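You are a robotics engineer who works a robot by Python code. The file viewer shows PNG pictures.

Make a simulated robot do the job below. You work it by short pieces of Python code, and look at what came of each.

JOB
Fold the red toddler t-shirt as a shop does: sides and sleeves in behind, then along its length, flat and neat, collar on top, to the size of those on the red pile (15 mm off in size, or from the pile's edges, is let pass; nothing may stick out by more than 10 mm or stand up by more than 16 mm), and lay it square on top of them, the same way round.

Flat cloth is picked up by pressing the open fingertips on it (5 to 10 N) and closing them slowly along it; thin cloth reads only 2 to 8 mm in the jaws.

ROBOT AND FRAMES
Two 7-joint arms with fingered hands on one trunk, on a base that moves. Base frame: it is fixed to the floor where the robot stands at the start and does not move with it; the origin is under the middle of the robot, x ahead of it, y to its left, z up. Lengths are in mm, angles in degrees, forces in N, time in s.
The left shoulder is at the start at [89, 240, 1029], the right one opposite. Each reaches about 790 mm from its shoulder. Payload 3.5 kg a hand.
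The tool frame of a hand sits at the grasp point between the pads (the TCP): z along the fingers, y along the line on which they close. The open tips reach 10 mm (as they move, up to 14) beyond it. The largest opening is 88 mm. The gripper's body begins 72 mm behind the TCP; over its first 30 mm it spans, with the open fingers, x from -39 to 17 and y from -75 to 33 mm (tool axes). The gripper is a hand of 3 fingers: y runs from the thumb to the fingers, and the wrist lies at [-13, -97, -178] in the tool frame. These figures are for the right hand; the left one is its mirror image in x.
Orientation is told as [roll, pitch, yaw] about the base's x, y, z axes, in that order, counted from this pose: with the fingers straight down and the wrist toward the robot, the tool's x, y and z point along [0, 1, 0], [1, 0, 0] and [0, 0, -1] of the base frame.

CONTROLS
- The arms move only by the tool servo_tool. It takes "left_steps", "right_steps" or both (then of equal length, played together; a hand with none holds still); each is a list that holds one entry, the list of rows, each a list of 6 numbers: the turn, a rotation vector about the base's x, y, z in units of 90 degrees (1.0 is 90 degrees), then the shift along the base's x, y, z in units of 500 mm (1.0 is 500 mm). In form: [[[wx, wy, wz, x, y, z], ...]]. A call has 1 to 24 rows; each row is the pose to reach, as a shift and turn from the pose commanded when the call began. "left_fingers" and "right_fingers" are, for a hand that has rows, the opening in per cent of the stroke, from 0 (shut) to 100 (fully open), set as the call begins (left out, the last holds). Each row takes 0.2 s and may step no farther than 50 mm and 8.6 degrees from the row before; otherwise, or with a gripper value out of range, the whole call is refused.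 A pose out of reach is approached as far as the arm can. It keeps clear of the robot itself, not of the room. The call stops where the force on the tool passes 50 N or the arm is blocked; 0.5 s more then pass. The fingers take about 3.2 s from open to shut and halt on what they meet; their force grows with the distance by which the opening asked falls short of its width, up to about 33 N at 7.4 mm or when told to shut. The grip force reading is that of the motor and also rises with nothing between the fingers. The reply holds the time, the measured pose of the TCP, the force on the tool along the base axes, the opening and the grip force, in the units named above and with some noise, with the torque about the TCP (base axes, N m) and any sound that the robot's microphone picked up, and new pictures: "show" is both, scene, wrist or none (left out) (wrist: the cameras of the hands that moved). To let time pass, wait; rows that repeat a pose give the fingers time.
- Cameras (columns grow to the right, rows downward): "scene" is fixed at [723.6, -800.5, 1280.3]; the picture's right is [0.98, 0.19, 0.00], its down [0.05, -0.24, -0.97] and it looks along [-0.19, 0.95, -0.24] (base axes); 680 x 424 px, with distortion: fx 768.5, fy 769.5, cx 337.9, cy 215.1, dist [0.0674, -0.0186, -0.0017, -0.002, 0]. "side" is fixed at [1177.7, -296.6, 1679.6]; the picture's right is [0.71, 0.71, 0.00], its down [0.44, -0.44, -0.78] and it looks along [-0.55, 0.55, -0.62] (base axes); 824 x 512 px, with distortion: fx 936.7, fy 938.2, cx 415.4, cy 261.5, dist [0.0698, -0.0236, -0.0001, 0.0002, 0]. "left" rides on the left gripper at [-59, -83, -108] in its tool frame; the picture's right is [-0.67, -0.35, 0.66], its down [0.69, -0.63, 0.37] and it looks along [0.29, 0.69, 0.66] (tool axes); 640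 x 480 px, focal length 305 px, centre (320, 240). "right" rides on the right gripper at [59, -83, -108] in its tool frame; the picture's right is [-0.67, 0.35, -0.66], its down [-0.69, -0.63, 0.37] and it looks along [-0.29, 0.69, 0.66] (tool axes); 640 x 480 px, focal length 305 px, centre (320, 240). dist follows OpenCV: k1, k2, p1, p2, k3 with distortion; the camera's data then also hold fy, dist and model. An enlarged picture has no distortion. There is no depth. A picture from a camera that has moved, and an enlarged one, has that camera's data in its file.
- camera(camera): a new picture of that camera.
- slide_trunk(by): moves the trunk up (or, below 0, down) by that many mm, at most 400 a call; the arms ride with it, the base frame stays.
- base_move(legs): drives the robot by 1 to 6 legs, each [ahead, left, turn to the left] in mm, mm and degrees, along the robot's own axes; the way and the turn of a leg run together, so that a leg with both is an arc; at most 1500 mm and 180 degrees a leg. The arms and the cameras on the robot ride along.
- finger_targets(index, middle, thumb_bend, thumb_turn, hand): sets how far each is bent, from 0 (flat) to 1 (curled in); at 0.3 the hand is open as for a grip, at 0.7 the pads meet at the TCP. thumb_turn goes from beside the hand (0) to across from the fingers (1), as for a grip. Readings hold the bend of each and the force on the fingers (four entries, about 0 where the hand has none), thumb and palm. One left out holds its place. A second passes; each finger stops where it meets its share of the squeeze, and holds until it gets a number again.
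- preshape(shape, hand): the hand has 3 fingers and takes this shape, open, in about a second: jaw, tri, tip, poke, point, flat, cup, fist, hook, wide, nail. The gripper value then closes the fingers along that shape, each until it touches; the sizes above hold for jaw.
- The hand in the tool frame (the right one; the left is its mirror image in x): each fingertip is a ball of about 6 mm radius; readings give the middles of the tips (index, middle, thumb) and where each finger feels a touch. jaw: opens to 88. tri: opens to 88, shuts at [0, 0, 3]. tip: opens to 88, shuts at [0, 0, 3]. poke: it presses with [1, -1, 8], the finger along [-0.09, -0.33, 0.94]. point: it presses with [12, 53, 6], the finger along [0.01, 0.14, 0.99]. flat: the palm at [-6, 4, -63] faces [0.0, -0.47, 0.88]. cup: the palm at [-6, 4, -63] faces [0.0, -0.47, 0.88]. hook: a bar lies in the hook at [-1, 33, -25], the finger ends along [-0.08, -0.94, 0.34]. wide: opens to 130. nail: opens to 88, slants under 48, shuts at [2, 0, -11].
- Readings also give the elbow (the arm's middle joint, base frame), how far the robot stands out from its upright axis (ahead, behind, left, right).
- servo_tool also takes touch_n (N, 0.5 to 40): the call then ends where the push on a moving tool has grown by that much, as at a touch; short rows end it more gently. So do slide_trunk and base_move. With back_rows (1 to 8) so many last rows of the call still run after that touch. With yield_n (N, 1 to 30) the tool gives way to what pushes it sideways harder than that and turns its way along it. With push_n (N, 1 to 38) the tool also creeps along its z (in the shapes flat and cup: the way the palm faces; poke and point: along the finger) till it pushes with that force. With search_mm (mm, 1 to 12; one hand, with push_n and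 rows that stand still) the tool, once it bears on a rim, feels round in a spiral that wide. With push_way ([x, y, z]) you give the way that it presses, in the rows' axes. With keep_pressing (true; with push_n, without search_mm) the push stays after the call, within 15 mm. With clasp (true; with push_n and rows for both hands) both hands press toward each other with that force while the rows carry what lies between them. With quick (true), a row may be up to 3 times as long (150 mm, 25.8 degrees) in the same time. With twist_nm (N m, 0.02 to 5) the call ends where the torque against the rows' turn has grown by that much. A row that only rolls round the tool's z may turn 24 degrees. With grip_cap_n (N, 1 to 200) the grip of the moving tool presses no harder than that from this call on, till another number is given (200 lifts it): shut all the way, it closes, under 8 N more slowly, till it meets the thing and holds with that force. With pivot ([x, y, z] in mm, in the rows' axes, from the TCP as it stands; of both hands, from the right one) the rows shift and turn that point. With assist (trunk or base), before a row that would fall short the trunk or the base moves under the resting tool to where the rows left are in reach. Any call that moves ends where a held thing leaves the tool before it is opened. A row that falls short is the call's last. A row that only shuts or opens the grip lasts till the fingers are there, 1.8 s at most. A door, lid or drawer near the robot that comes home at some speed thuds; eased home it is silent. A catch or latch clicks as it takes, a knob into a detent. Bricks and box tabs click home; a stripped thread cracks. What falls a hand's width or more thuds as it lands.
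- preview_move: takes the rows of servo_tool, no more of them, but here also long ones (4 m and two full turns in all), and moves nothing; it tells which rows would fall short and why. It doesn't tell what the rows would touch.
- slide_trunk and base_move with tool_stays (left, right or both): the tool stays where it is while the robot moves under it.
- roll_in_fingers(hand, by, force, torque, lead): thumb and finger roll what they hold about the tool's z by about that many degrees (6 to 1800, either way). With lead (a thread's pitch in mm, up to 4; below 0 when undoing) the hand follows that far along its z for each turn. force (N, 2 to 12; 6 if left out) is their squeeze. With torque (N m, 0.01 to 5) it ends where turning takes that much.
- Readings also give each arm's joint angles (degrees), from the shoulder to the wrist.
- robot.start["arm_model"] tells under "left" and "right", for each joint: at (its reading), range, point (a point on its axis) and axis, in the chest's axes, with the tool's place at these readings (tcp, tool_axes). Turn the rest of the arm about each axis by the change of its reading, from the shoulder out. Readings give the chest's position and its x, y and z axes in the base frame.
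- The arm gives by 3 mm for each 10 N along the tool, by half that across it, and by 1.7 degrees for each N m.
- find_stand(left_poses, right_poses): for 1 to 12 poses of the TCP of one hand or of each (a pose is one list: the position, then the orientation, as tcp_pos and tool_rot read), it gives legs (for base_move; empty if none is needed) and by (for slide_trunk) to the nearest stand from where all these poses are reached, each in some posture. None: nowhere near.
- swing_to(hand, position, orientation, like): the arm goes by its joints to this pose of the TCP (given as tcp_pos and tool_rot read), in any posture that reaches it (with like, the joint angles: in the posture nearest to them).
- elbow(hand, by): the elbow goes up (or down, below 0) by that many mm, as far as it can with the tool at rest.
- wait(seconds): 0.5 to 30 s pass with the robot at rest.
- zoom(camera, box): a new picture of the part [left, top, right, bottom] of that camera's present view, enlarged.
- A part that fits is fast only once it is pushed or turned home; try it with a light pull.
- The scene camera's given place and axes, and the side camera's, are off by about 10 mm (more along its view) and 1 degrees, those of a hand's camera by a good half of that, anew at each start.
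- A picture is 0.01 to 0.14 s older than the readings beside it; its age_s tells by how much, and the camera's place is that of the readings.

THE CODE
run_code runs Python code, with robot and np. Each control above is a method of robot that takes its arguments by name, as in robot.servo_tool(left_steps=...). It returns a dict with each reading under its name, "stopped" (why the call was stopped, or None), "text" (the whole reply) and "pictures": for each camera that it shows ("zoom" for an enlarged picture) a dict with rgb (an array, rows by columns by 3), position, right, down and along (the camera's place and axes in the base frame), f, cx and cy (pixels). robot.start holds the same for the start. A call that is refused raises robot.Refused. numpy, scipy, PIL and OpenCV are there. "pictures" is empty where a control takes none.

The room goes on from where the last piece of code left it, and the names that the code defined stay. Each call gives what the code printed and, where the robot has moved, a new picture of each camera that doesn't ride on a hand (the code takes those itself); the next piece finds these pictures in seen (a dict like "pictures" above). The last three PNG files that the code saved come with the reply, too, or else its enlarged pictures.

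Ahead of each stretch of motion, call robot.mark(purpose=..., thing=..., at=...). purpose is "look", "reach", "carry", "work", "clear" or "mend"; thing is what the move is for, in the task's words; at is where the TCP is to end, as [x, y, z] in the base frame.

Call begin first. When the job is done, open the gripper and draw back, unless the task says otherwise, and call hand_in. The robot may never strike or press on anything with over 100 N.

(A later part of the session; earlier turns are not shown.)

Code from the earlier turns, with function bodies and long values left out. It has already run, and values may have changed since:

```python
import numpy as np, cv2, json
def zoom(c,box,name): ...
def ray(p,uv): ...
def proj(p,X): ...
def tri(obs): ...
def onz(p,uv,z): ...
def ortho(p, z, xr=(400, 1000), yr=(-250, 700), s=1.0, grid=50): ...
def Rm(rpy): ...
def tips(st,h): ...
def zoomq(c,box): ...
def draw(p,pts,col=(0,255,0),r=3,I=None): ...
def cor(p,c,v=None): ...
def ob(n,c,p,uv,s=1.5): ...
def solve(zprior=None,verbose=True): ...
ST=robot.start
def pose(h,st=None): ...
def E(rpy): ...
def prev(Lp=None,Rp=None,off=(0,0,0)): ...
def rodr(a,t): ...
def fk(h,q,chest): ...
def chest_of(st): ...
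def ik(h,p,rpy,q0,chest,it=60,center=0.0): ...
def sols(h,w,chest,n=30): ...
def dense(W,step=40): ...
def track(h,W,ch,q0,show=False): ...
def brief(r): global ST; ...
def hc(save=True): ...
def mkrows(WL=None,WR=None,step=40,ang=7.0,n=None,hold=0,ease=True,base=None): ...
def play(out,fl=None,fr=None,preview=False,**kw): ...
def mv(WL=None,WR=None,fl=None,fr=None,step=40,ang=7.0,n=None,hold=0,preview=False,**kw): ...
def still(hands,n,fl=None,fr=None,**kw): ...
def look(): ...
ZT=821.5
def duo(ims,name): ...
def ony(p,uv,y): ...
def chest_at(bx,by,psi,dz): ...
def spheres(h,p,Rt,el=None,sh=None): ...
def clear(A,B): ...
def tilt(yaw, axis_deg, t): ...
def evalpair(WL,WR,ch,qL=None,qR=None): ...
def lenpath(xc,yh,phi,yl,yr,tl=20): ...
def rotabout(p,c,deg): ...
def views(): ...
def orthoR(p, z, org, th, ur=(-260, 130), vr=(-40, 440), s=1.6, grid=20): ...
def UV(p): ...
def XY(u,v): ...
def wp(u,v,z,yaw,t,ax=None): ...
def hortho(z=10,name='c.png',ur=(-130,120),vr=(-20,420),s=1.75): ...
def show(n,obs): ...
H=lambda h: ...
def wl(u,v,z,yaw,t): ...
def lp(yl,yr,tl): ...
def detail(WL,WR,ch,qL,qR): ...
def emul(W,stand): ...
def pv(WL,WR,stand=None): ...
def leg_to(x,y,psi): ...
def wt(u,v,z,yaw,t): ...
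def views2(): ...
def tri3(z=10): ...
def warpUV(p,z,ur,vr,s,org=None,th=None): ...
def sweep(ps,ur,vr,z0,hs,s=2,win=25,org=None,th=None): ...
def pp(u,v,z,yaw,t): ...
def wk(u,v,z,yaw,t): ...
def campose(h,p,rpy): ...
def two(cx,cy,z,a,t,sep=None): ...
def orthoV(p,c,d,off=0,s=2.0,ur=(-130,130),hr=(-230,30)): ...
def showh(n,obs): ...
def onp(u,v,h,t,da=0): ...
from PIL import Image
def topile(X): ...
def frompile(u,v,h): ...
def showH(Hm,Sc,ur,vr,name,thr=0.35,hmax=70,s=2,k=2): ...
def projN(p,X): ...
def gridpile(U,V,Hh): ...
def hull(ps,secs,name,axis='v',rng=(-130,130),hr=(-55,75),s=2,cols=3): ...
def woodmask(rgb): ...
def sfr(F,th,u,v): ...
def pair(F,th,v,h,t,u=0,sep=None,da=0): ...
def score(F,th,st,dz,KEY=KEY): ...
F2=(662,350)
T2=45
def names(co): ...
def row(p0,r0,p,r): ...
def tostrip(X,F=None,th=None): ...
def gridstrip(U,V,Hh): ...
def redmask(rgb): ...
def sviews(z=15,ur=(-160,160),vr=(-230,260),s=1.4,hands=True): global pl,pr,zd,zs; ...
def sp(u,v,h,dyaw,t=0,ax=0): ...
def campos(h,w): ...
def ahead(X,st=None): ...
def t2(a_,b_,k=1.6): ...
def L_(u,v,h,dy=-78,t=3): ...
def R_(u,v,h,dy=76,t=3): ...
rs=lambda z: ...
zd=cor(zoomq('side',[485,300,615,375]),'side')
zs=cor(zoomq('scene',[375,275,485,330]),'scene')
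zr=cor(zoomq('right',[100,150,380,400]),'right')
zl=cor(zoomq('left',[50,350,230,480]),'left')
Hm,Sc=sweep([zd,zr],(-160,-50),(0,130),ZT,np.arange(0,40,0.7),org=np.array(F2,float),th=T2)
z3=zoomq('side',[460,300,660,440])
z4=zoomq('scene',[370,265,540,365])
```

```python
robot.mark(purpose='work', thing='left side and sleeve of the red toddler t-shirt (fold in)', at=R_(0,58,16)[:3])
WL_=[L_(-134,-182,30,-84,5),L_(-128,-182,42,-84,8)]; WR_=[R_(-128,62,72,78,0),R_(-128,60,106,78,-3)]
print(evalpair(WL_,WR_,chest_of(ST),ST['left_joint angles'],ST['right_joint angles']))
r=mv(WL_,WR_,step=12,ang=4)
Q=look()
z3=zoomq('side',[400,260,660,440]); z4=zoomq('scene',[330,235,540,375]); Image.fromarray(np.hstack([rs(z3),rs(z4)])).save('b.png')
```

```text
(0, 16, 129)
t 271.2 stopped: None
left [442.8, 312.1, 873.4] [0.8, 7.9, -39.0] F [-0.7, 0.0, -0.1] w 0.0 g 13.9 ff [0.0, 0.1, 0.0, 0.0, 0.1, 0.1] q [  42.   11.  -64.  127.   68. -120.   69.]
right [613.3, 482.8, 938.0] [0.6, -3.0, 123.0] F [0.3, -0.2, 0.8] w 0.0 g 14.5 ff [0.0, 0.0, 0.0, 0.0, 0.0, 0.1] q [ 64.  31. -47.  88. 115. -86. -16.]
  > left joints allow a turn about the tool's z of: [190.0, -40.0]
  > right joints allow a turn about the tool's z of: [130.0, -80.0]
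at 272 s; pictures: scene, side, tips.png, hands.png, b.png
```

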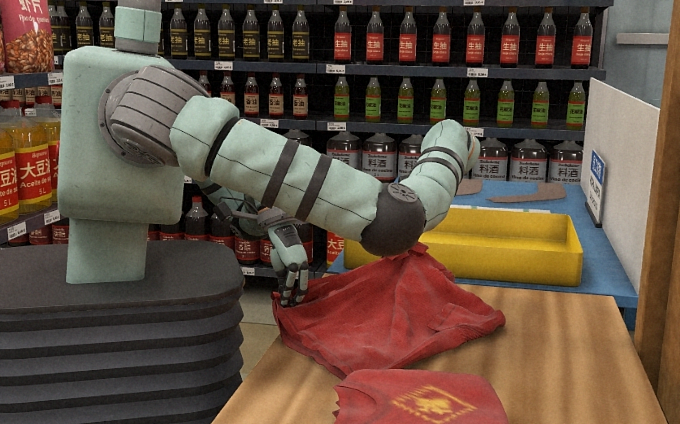

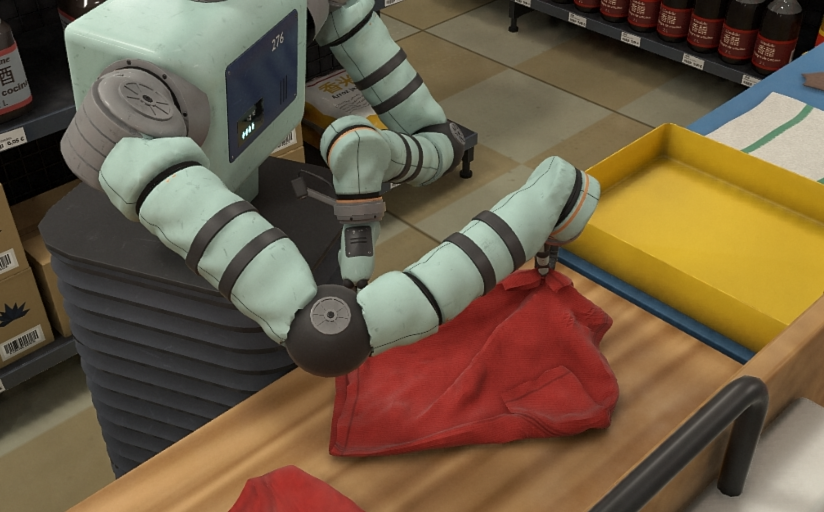

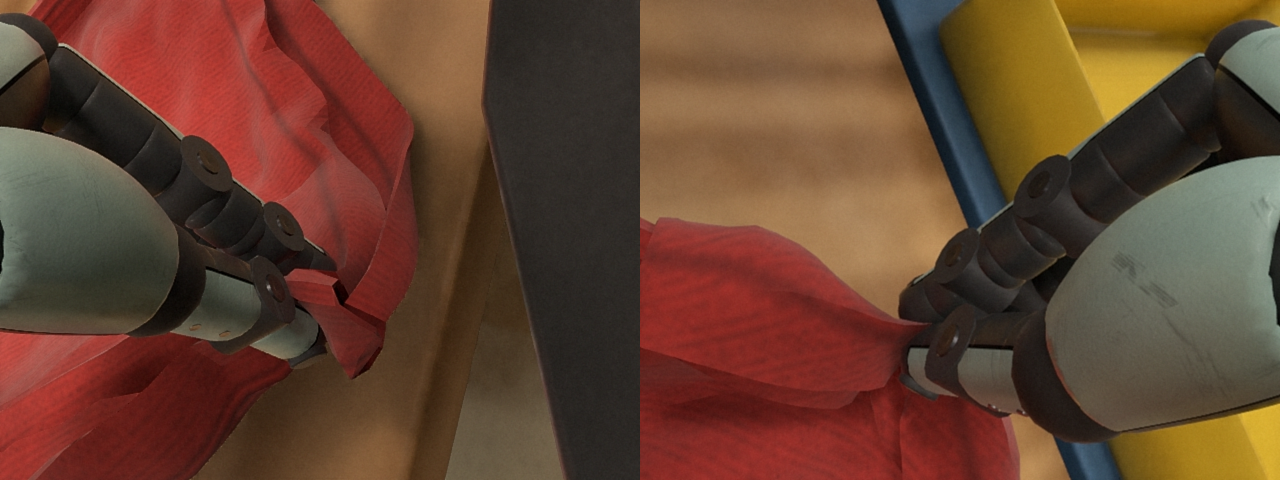

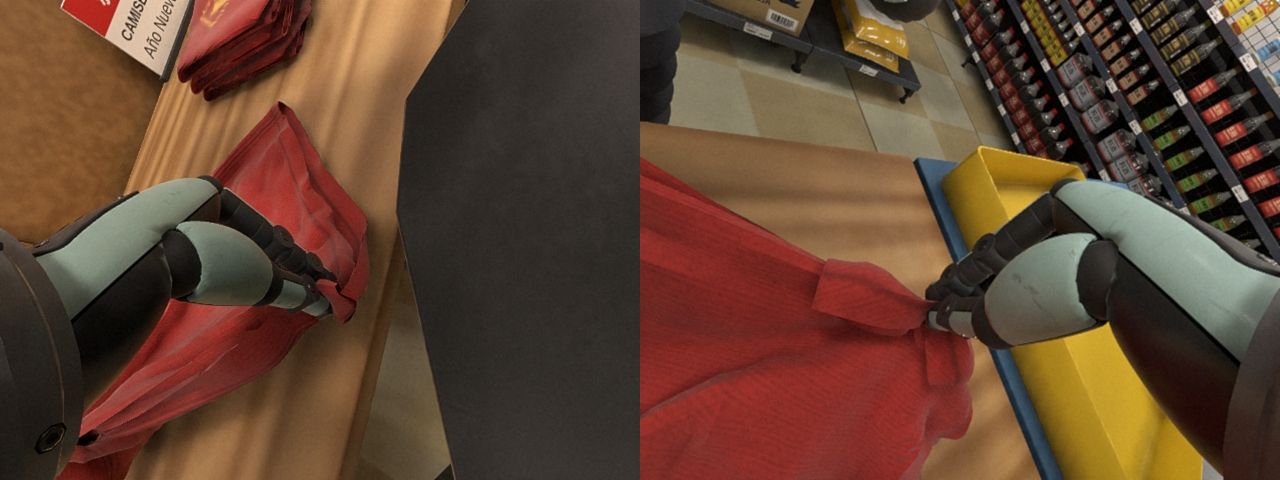

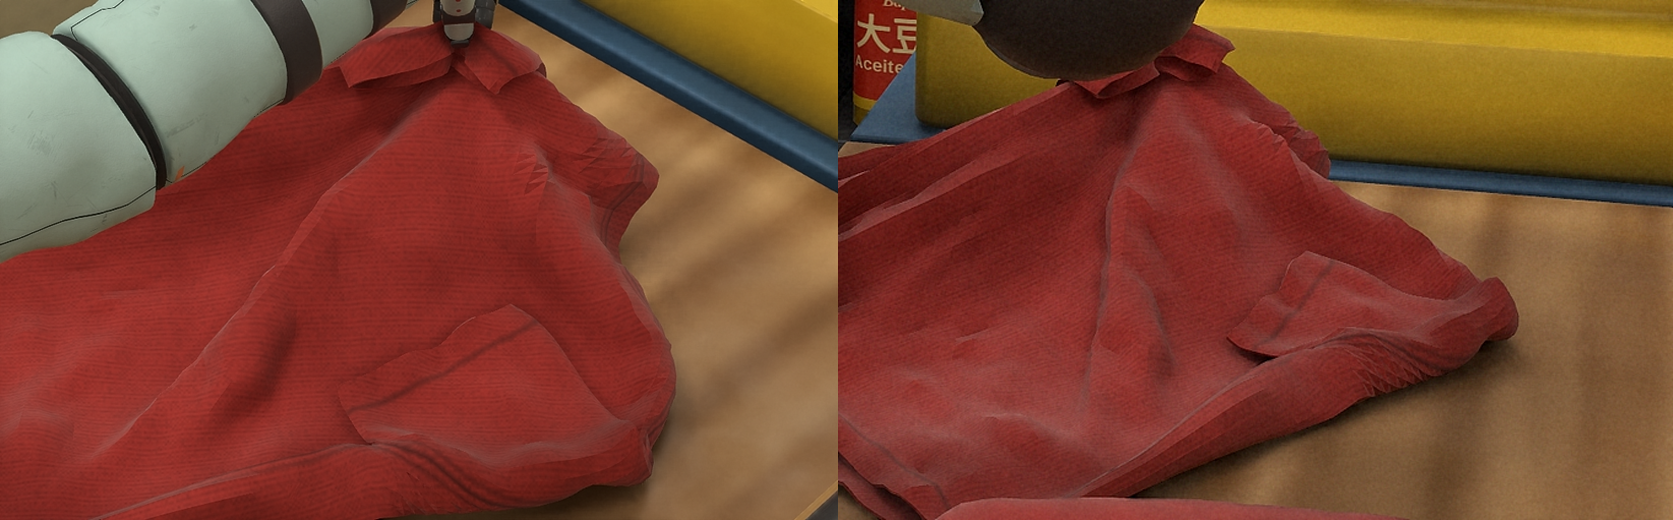

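```python
robot.mark(purpose='mend', thing='left sleeve of the red toddler t-shirt', at=R_(-148,64,16)[:3])
WL_=[L_(-132,-182,36,-84,6),L_(-136,-182,30,-84,5),L_(-138,-182,26,-84,5)]; WR_=[R_(-140,61,72,78,0),R_(-147,63,40,78,0),R_(-148,64,15,78,0)]
r=mv(WL_,WR_,step=14,ang=4)
r=mv(None,[R_(-147,64,19,78,-1),R_(-143,66,42,78,-3)],fr=42,n=6)
Q=look()
zd=cor(zoomq('side',[470,285,630,385]),'side'); zs=cor(zoomq('scene',[355,265,485,335]),'scene'); zr=cor(zoomq('right',[100,150,380,400]),'right'); zl=cor(zoomq('left',[30,350,210,480]),'left')
Image.fromarray(zd['rgb']).save('a.png'); Image.fromarray(zs['rgb']).save('b.png'); Image.fromarray(np.hstack([zr['rgb'],zl['rgb']])).save('c.png')
```

```text
t 273.9 stopped: None
left [436.0, 318.6, 857.6] [0.2, 4.9, -39.0] F [0.4, -0.3, -0.4] w 0.0 g 13.6 ff [0.0, 0.1, 0.0, 0.0, 0.0, 0.0] q [  38.   15.  -65.  129.   60. -112.   63.]
right [602.5, 499.7, 846.2] [0.2, -0.3, 123.0] F [0.4, 0.8, 1.9] w 0.0 g 14.1 ff [0.0, 0.1, 0.0, 0.0, 0.0, 0.1] q [ 59.  24. -51.  80. 104. -80. -24.]
  > left joints allow a turn about the tool's z of: [300.0, -50.0]
  > right joints allow a turn about the tool's z of: [110.0, -70.0]
t 275.4 stopped: None
left [436.0, 318.6, 857.7] [0.2, 4.9, -39.0] F [0.4, -0.4, -0.5] w 0.0 g 13.8 ff [0.0, 0.0, 0.0, 0.0, 0.0, 0.0] q [  38.   15.  -65.  129.   60. -112.   63.]
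right [607.9, 497.8, 873.6] [0.5, -2.3, 123.0] F [1.3, 1.4, 0.4] w 35.5 g 0.1 ff [0.0, 0.1, 0.0, 0.1, 0.0, 0.0] q [ 60.  26. -50.  81. 108. -82. -23.]
  > right joints allow a turn about the tool's z of: [130.0, -90.0]
at 275 s; pictures: scene, side, a.png, b.png, c.png
```

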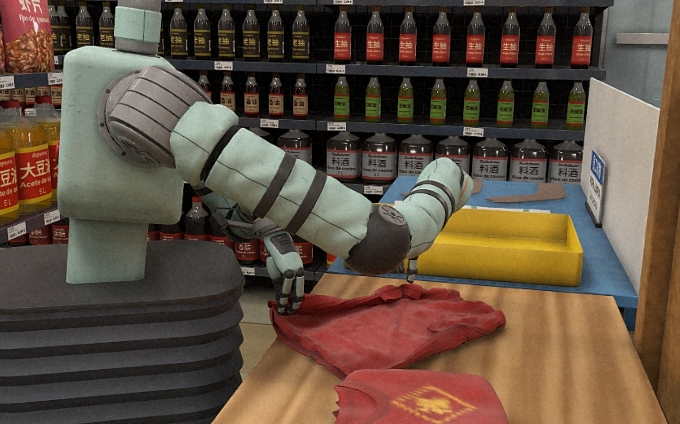

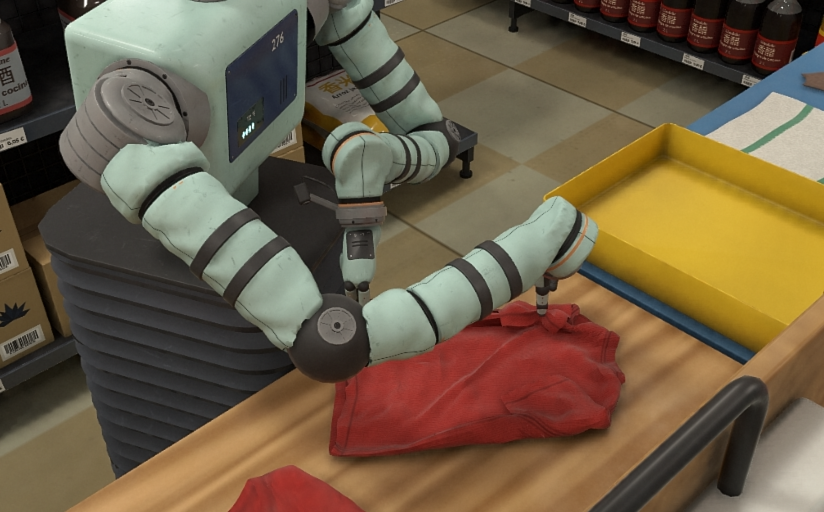

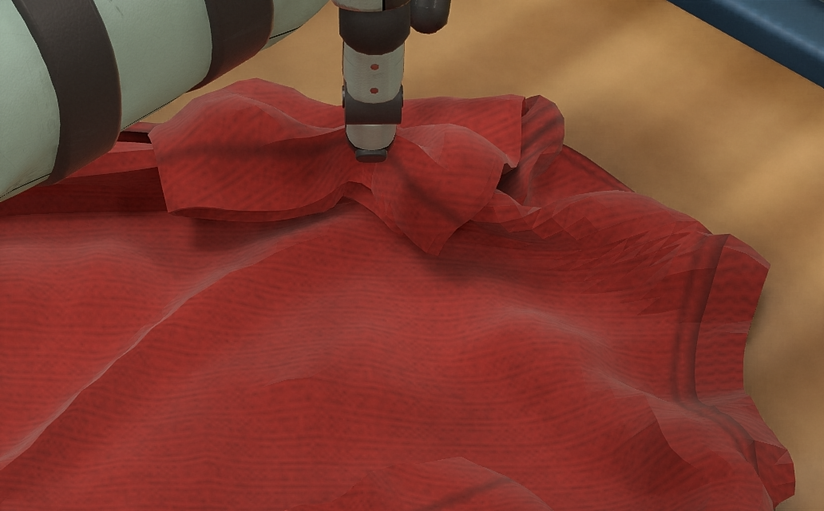

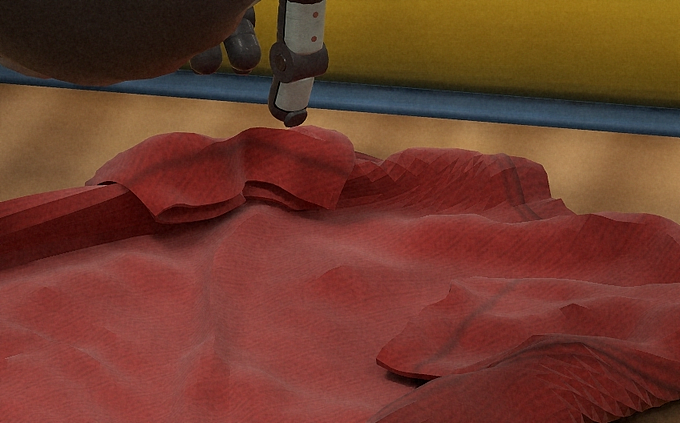

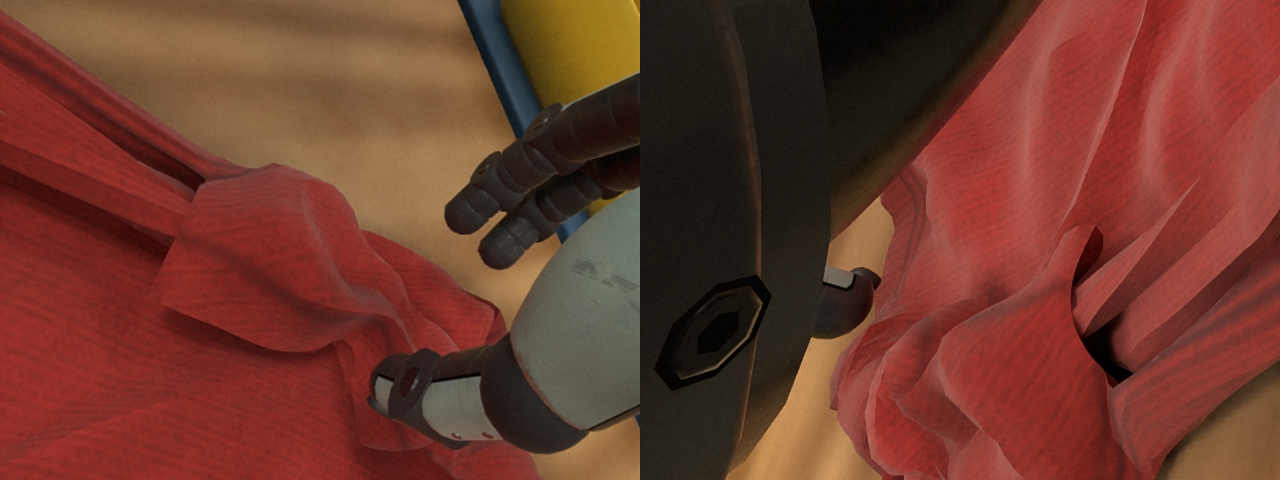

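```python
for n,obs in [('cuff low',[(zd,(167,211)),(zs,(156,221)),(zr,(161,303))]),('cuff top',[(zd,(437,255)),(zs,(334,208)),(zr,(362,448))]),('kink',[(zd,(346,184)),(zs,(245,183)),(zr,(335,344))]),('top stitch',[(zd,(488,208)),(zs,(349,176))]),('top crest',[(zd,(505,163)),(zs,(355,155))]),('neckL',[(zd,(769,264)),(zs,(543,167))])]:
    o=tri(obs); print(n,tostrip(o[0]),o[1])
Hm,Sc=sweep([zd,zr],(-190,-70),(0,130),ZT,np.arange(0,45,0.7),org=np.array(F2,float),th=T2)
_=showH(Hm,Sc,(-190,-70),(0,130),'h.png',hmax=45,k=3)
sviews(z=5,vr=(-240,210),ur=(-210,130),s=1.6,hands=False)
```

```text
cuff low [-125.    12.7   13.7] [2.1, 0.9, 1.7]
cuff top [-115.6   81.     7.2] [0.4, 0.6, 0.8]
kink [-135.1   58.7   14.7] [0.4, 0.2, 0.2]
top stitch [-125.8   95.7   13.7] [1.0, 1.0]
top crest [-132.7  101.6   20.1] [3.6, 3.6]
neckL [-107.1  167.1    9.8] [1.6, 1.6]
at 275 s; pictures: h.png, o.png
```

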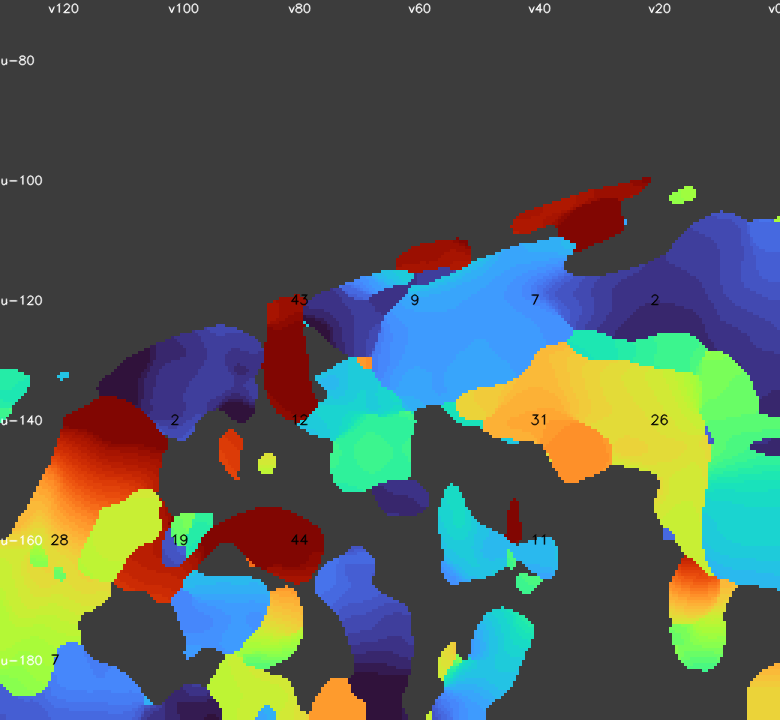

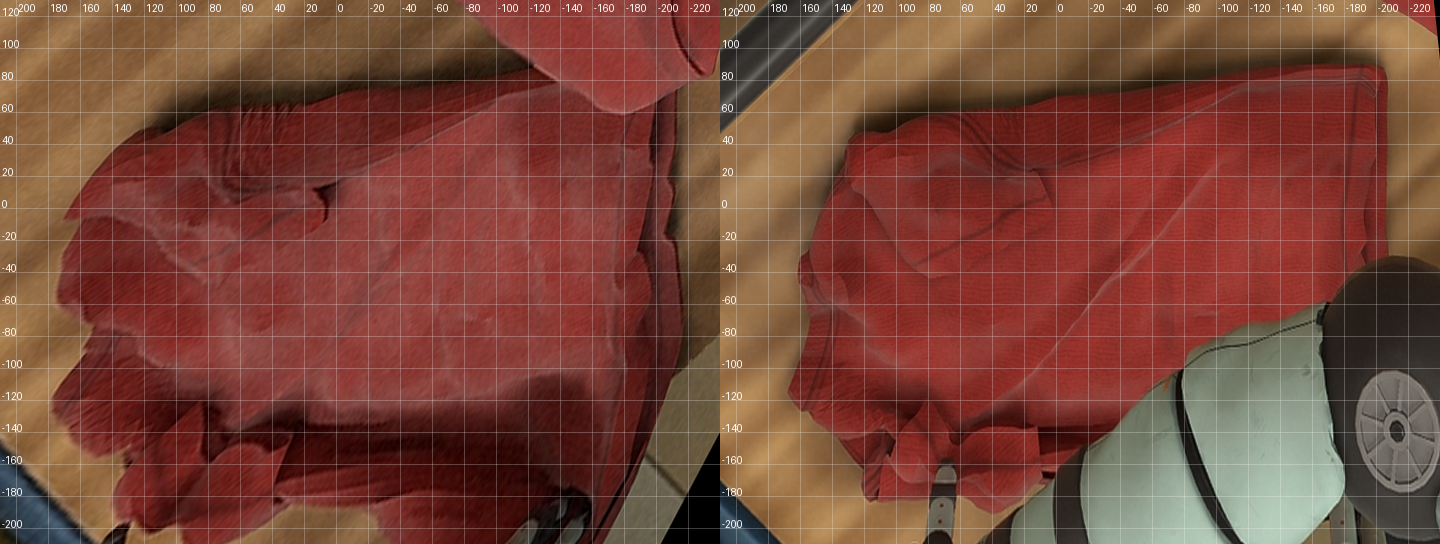

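```python
robot.mark(purpose='mend', thing='ridge in the red toddler t-shirt (spread it flat)', at=R_(-152,72,1)[:3])
r=mv(None,[R_(-137,69,28,78,-3),R_(-136,69,4,78,-3)],fr=57,step=10)
T0=np.array(ST['right_ft_torque']); F0=np.array(ST['right_contact_force'])
r=still(['right'],4,push_n=9)
T1=np.array(ST['right_ft_torque']); F1=np.array(ST['right_contact_force']); print(T0,F0,T1,F1,ST['right_fingertips'],ST['right_finger forces'])
Rt=Rm(pose('right')[1]); print('lever along tool y (mm):',np.cross([0,0,1],T1-T0)@Rt[:,1]/max((F1-F0)[2],1)*1000)
print([tostrip(pose('right')[0]+Rt@np.array(t_)) for t_ in ST['right_fingertips']])
Q=look()
```

```text
t 276.7 stopped: None
left [436.1, 318.5, 857.7] [0.2, 4.9, -39.0] F [0.5, -0.4, -0.4] w 0.0 g 14.2 ff [0.0, 0.1, 0.1, 0.0, 0.0, 0.1] q [  38.   15.  -65.  129.   60. -112.   63.]
right [614.5, 494.2, 834.9] [0.8, -3.0, 122.9] F [0.5, -0.6, 2.2] w 47.7 g 0.1 ff [0.0, 0.1, 0.1, 0.1, 0.0, 0.0] q [ 57.  24. -49.  76. 106. -80. -30.]
  > right joints allow a turn about the tool's z of: [110.0, -70.0]
t 277.7 stopped: None
left [435.7, 318.3, 857.7] [0.2, 4.9, -39.0] F [0.5, -0.4, -0.4] w 0.0 g 13.8 ff [0.0, 0.0, 0.0, 0.1, 0.0, 0.1] q [  38.   15.  -65.  129.   60. -112.   63.]
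right [614.2, 495.4, 832.9] [0.7, -2.8, 122.9] F [1.1, -1.1, 7.3] w 49.3 g 0.0 ff [0.1, 0.1, 0.0, 0.1, 0.0, 0.0] q [ 57.  24. -49.  75. 106. -80. -30.]
  > right joints allow a turn about the tool's z of: [110.0, -60.0]
[-0.07  0.12  0.04] [ 0.5 -0.6  2.2] [-0.23  0.06  0.04] [ 1.1 -1.1  7.3] [[5.3, 30.6, 3.6], [-9.7, 30.3, 4.4], [0.7, -32.3, 3.5]] [0.1, 0.1, 0.0, 0.1, 0.0, 0.0]
lever along tool y (mm): -32.69222632399767
[array([-167.8,   70.2,    9.4]), array([-164.4,   84.8,    8.4]), array([-105.4,   61.6,    6.3])]
at 278 s; pictures: scene, side, tips.png, hands.png
```

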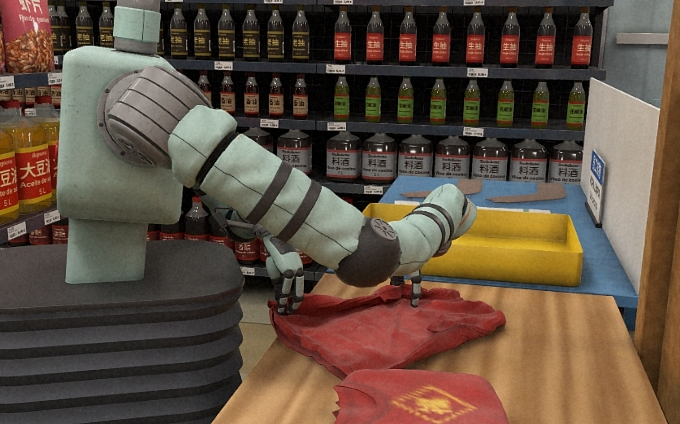

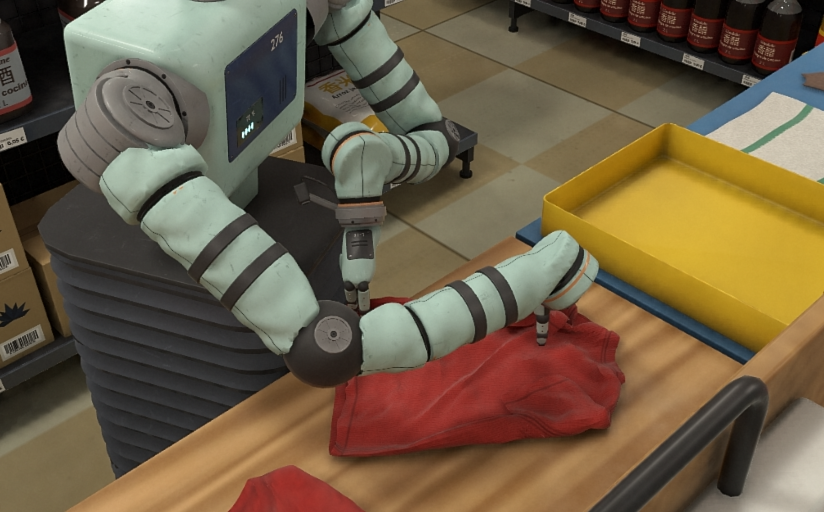

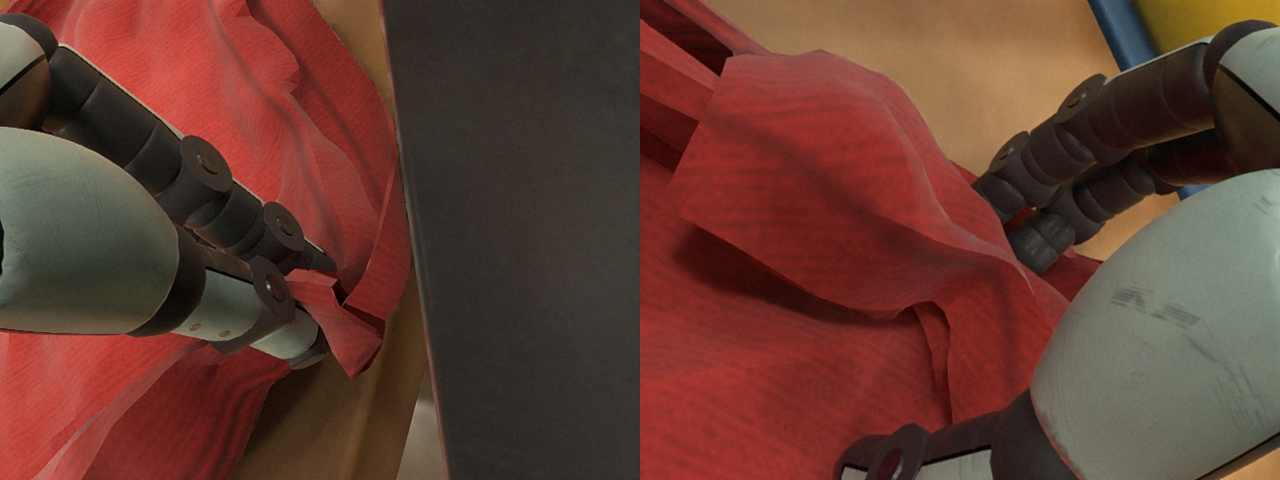

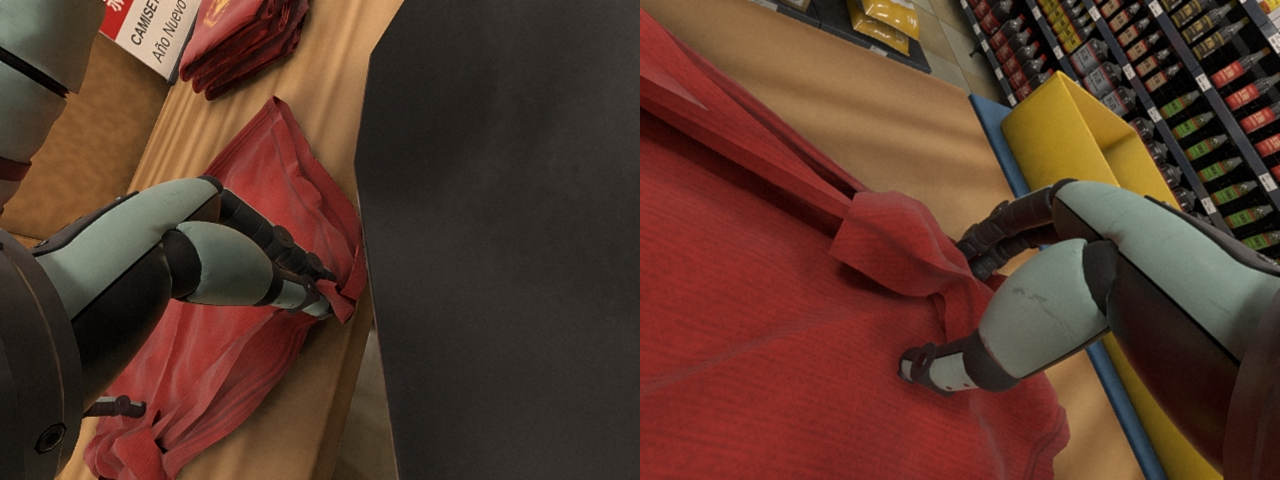

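```python
p_,r_=pose('right'); w=R_(-136,69,0,78,-1.2); w[:3]=list(p_-[0,0,0.8])
r=mv(None,[w],n=2,hold=1,push_n=10)
T1=np.array(ST['right_ft_torque']); F1=np.array(ST['right_contact_force']); Rt=Rm(pose('right')[1])
lev=np.cross([0,0,1],T1-T0)@Rt[:,1]/max((F1-F0)[2],1)*1000; print('lever',lev,F1,[tostrip(pose('right')[0]+Rt@np.array(t_)) for t_ in ST['right_fingertips']])
if -27<lev<22:
    p_,r_=pose('right'); w=R_(-136,69,0,78,-1.1); w[:3]=list(p_+17*np.array([Rt[0,1],Rt[1,1],0]))
    r=mv(None,[w],fr=100,n=6,hold=1,push_n=10)
    T1=np.array(ST['right_ft_torque']); F1=np.array(ST['right_contact_force']); print('lever',np.cross([0,0,1],T1-T0)@Rt[:,1]/max((F1-F0)[2],1)*1000)
Q=look()
z3=zoomq('side',[440,280,660,440]); z4=zoomq('scene',[350,255,520,365]); Image.fromarray(np.hstack([rs(z3),rs(z4)])).save('b.png')
```

```text
t 278.8 stopped: None
left [435.9, 318.4, 857.7] [0.2, 4.9, -39.0] F [0.5, -0.4, -0.4] w 0.0 g 14.3 ff [0.0, 0.0, 0.0, 0.0, 0.0, 0.0] q [  38.   15.  -65.  129.   60. -112.   63.]
right [614.6, 495.6, 831.5] [0.1, -1.8, 123.0] F [1.1, 0.7, 8.0] w 49.0 g 0.0 ff [0.1, 0.1, 0.0, 0.0, 0.1, 0.1] q [ 57.  24. -50.  76. 105. -79. -29.]
  > right joints allow a turn about the tool's z of: [110.0, -60.0]
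lever -35.69988710994341 [1.1 0.7 8. ] [array([-168.1,   70.3,    8.2]), array([-164.9,   85.1,    7.8]), array([-104.9,   62.2,    7.6])]
at 279 s; pictures: scene, side, tips.png, hands.png, b.png
```

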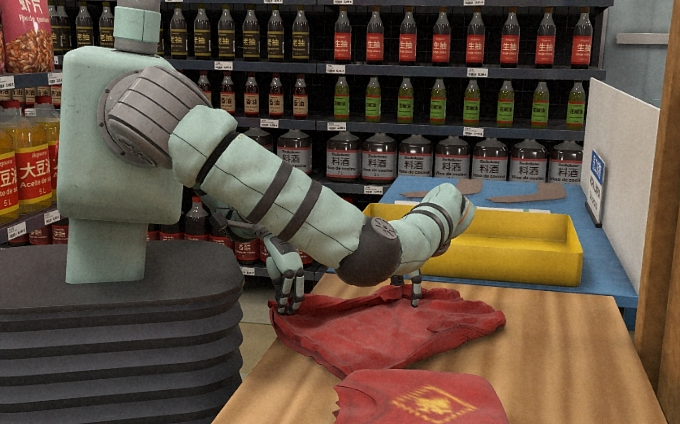

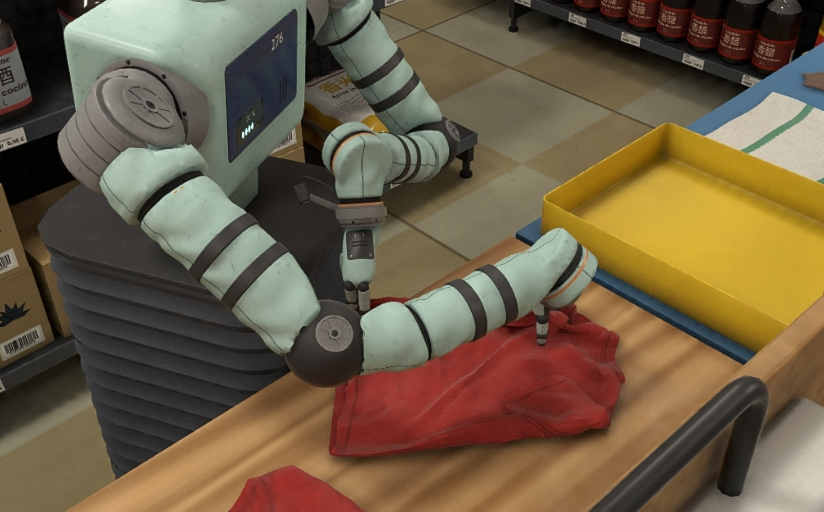

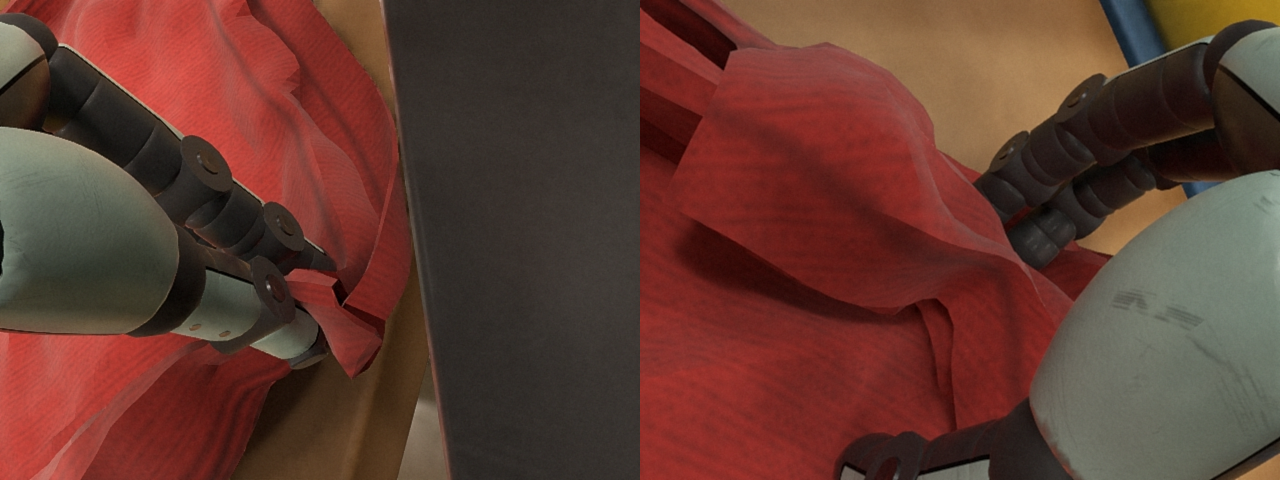

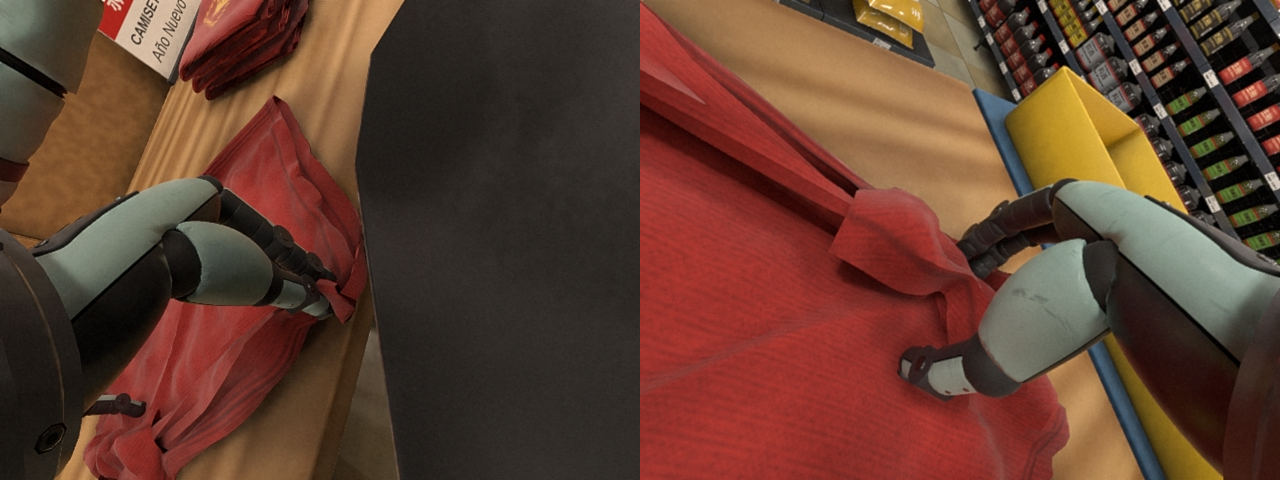

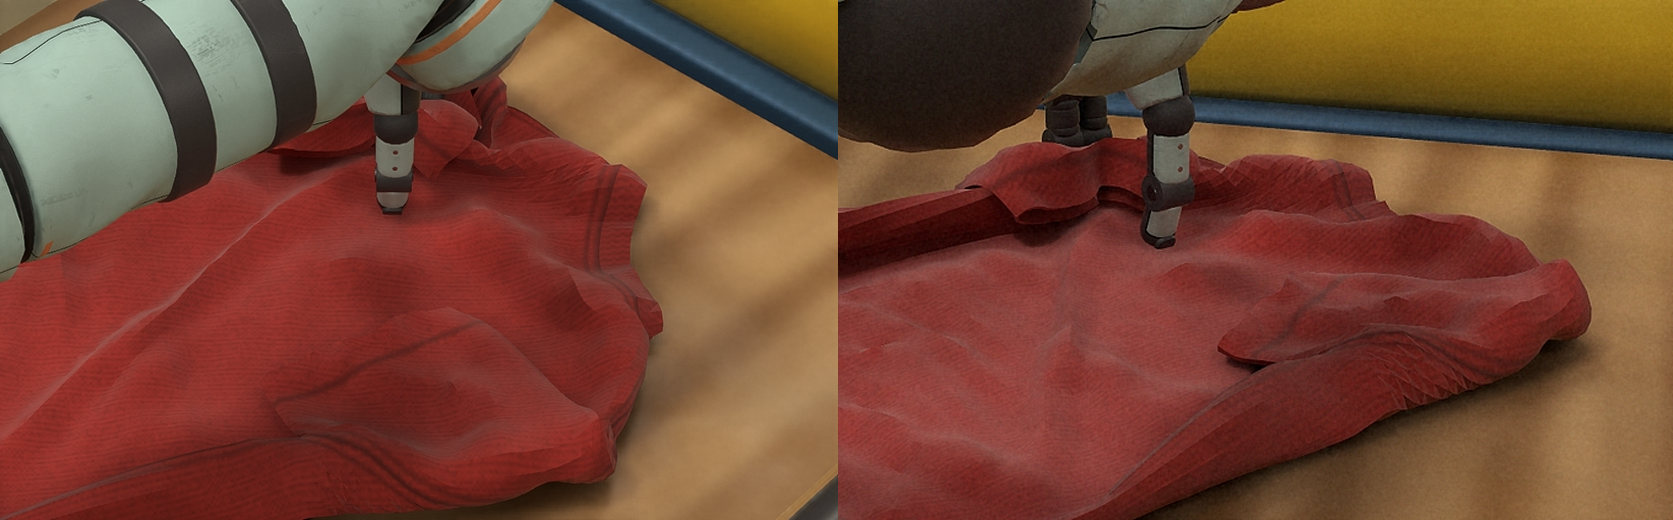

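```python
p_,r_=pose('right'); Rt=Rm(r_); w=R_(-136,69,0,78,-0.6); w[:3]=list(p_+17*np.array([Rt[0,1],Rt[1,1],0]))
r=mv(None,[w],fr=100,n=6,hold=1,push_n=10)
T1=np.array(ST['right_ft_torque']); F1=np.array(ST['right_contact_force']); print('lever',np.cross([0,0,1],T1-T0)@Rt[:,1]/max((F1-F0)[2],1)*1000)
Rt=Rm(pose('right')[1]); print([tostrip(pose('right')[0]+Rt@np.array(t_)) for t_ in ST['right_fingertips']])
Q=look()
z3=zoomq('side',[440,280,660,440]); z4=zoomq('scene',[350,255,520,365]); Image.fromarray(np.hstack([rs(z3),rs(z4)])).save('b.png')
```

```text
t 280.7 stopped: None
left [435.8, 317.8, 857.7] [0.3, 5.0, -39.0] F [0.7, -1.0, 0.6] w 0.0 g 13.8 ff [0.1, 0.0, 0.0, 0.1, 0.1, 0.0] q [  38.   15.  -65.  129.   60. -112.   63.]
right [605.3, 509.2, 829.7] [-0.1, -1.1, 122.9] F [1.4, -2.5, 13.6] w 83.2 g 0.1 ff [0.1, 9.3, 0.0, 0.0, 0.0, 0.1] q [ 58.  21. -51.  74. 103. -78. -28.]
  > right joints allow a turn about the tool's z of: [100.0, -60.0]
lever 10.771898748761629
[array([-202.6,   77.9,    6.9]), array([-198.2,   91.6,    5.3]), array([-102.9,   61.4,    6.4])]
at 281 s; pictures: scene, side, tips.png, hands.png, b.png
```

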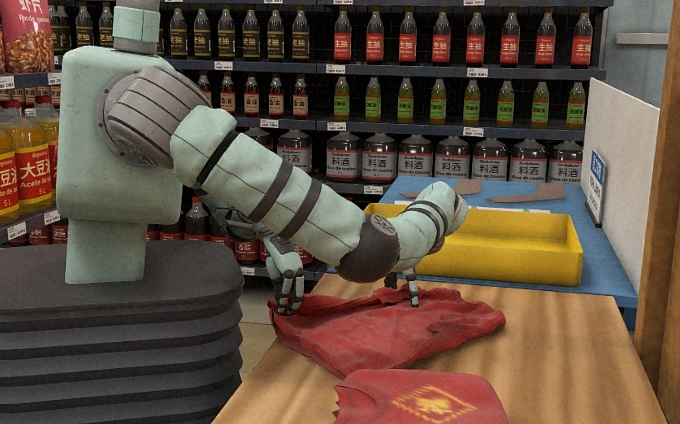

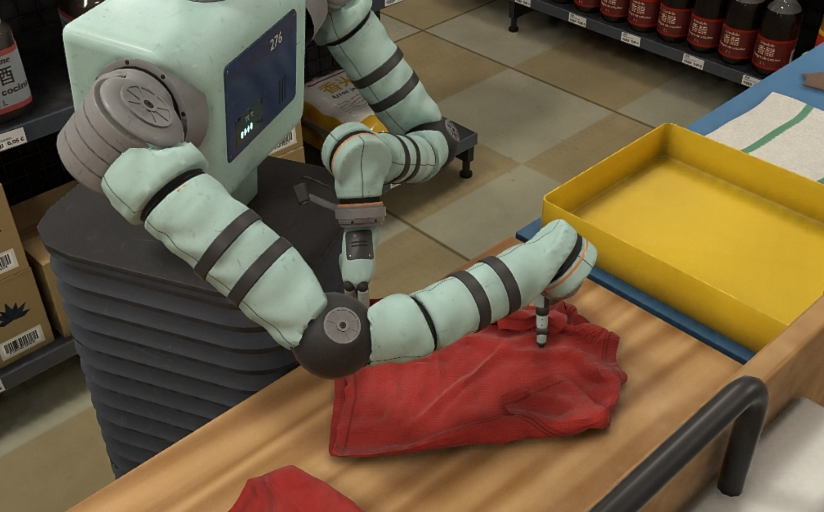

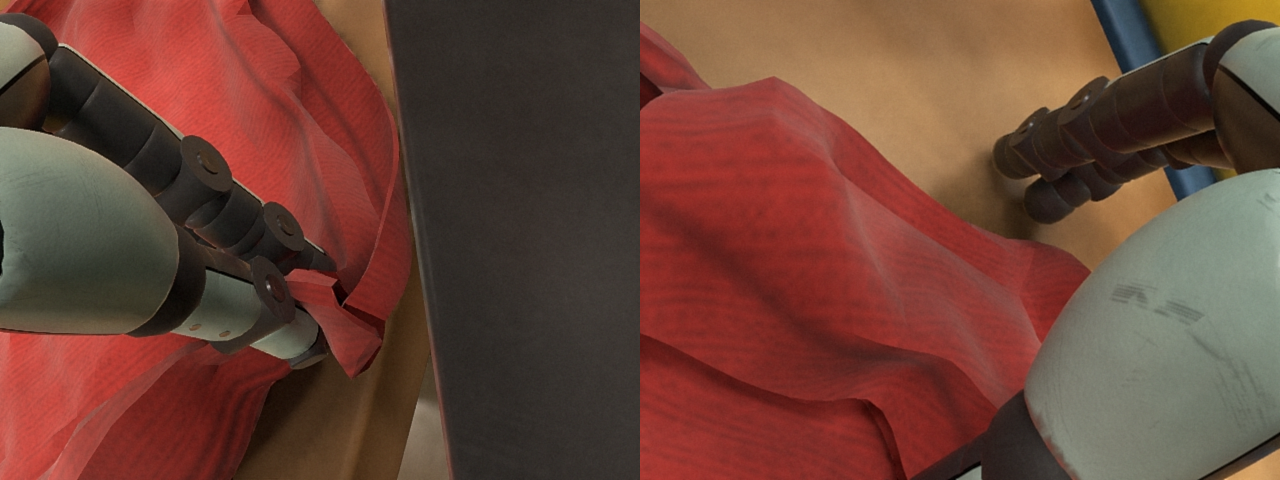

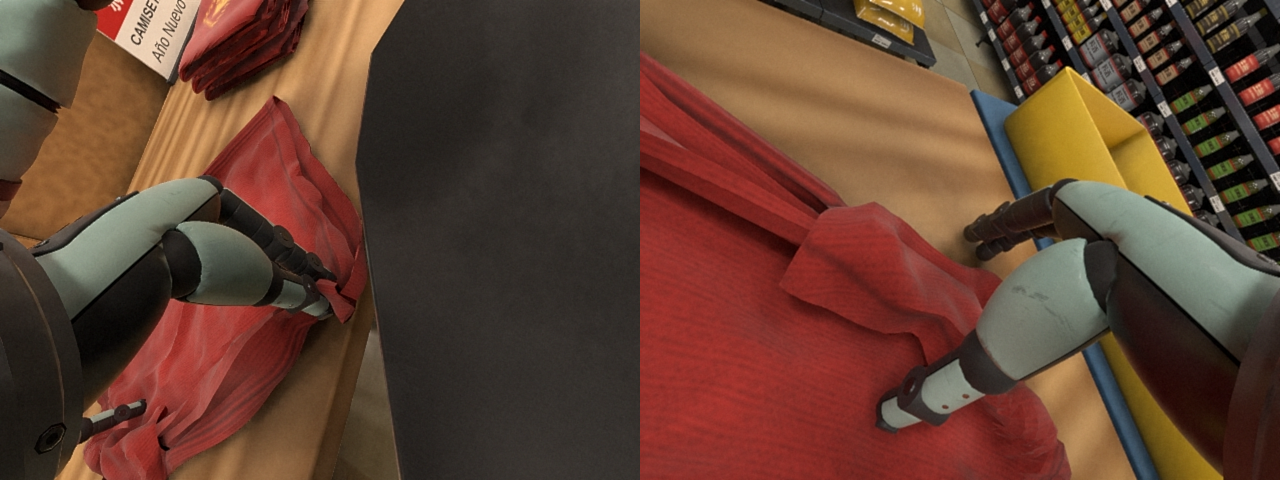

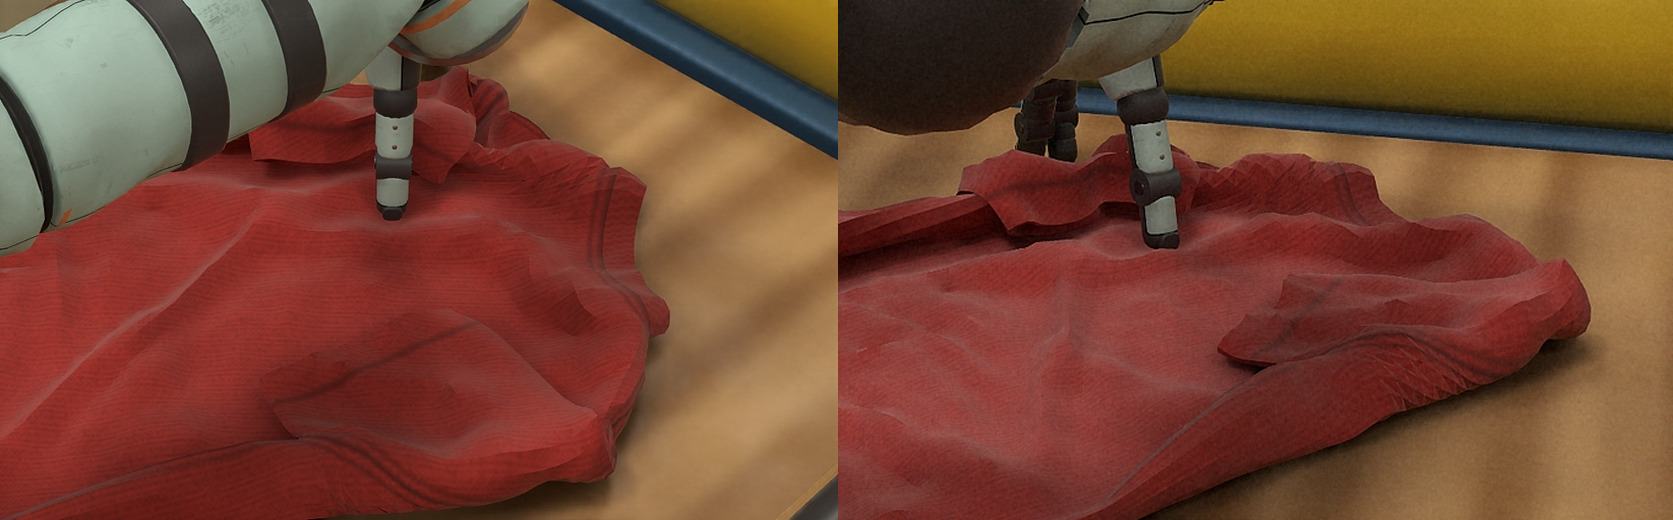

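```python
robot.mark(purpose='reach', thing='left sleeve of the red toddler t-shirt', at=R_(-130,24,13)[:3])
r=mv(None,[R_(-152,72,25,78,-2),R_(-146,66,48,78,-6)],step=14)
r=mv(None,[R_(-122,30,46,84,-22)],fr=30,n=6,hold=2)
Q=look()
zd=cor(zoomq('side',[470,285,630,385]),'side'); zs=cor(zoomq('scene',[345,265,475,335]),'scene'); zr=cor(zoomq('right',[140,190,400,400]),'right'); zl=cor(zoomq('left',[30,350,210,480]),'left')
Image.fromarray(zd['rgb']).save('a.png'); Image.fromarray(zs['rgb']).save('b.png'); Image.fromarray(np.hstack([zr['rgb'],zl['rgb']])).save('c.png')
```

```text
t 282.7 stopped: None
left [435.8, 318.4, 857.8] [0.2, 4.9, -39.0] F [0.3, -0.8, 0.9] w 0.0 g 13.6 ff [0.0, 0.1, 0.0, 0.1, 0.0, 0.0] q [  38.   15.  -65.  129.   60. -112.   64.]
right [604.6, 500.0, 874.7] [1.5, -5.0, 123.4] F [0.0, 1.4, -0.3] w 86.4 g 0.1 ff [0.1, 0.1, 0.1, 0.1, 0.0, 0.1] q [ 59.  25. -48.  80. 110. -82. -25.]
  > right joints allow a turn about the tool's z of: [130.0, -90.0]
t 284.5 stopped: None
left [435.9, 318.4, 857.7] [0.2, 4.9, -39.0] F [0.2, -0.8, 0.9] w 0.0 g 13.5 ff [0.0, 0.1, 0.1, 0.0, 0.0, 0.0] q [  38.   15.  -65.  129.   60. -112.   63.]
right [597.1, 456.9, 877.2] [2.5, -21.9, 128.4] F [0.1, 1.0, -0.4] w 27.2 g 0.2 ff [0.0, 0.0, 0.1, 0.0, 0.0, 0.1] q [ 48.  30. -39.  83. 126. -84. -42.]
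  > right joints allow a turn about the tool's z of: [150.0, -200.0]
at 285 s; pictures: scene, side, a.png, b.png, c.png
```

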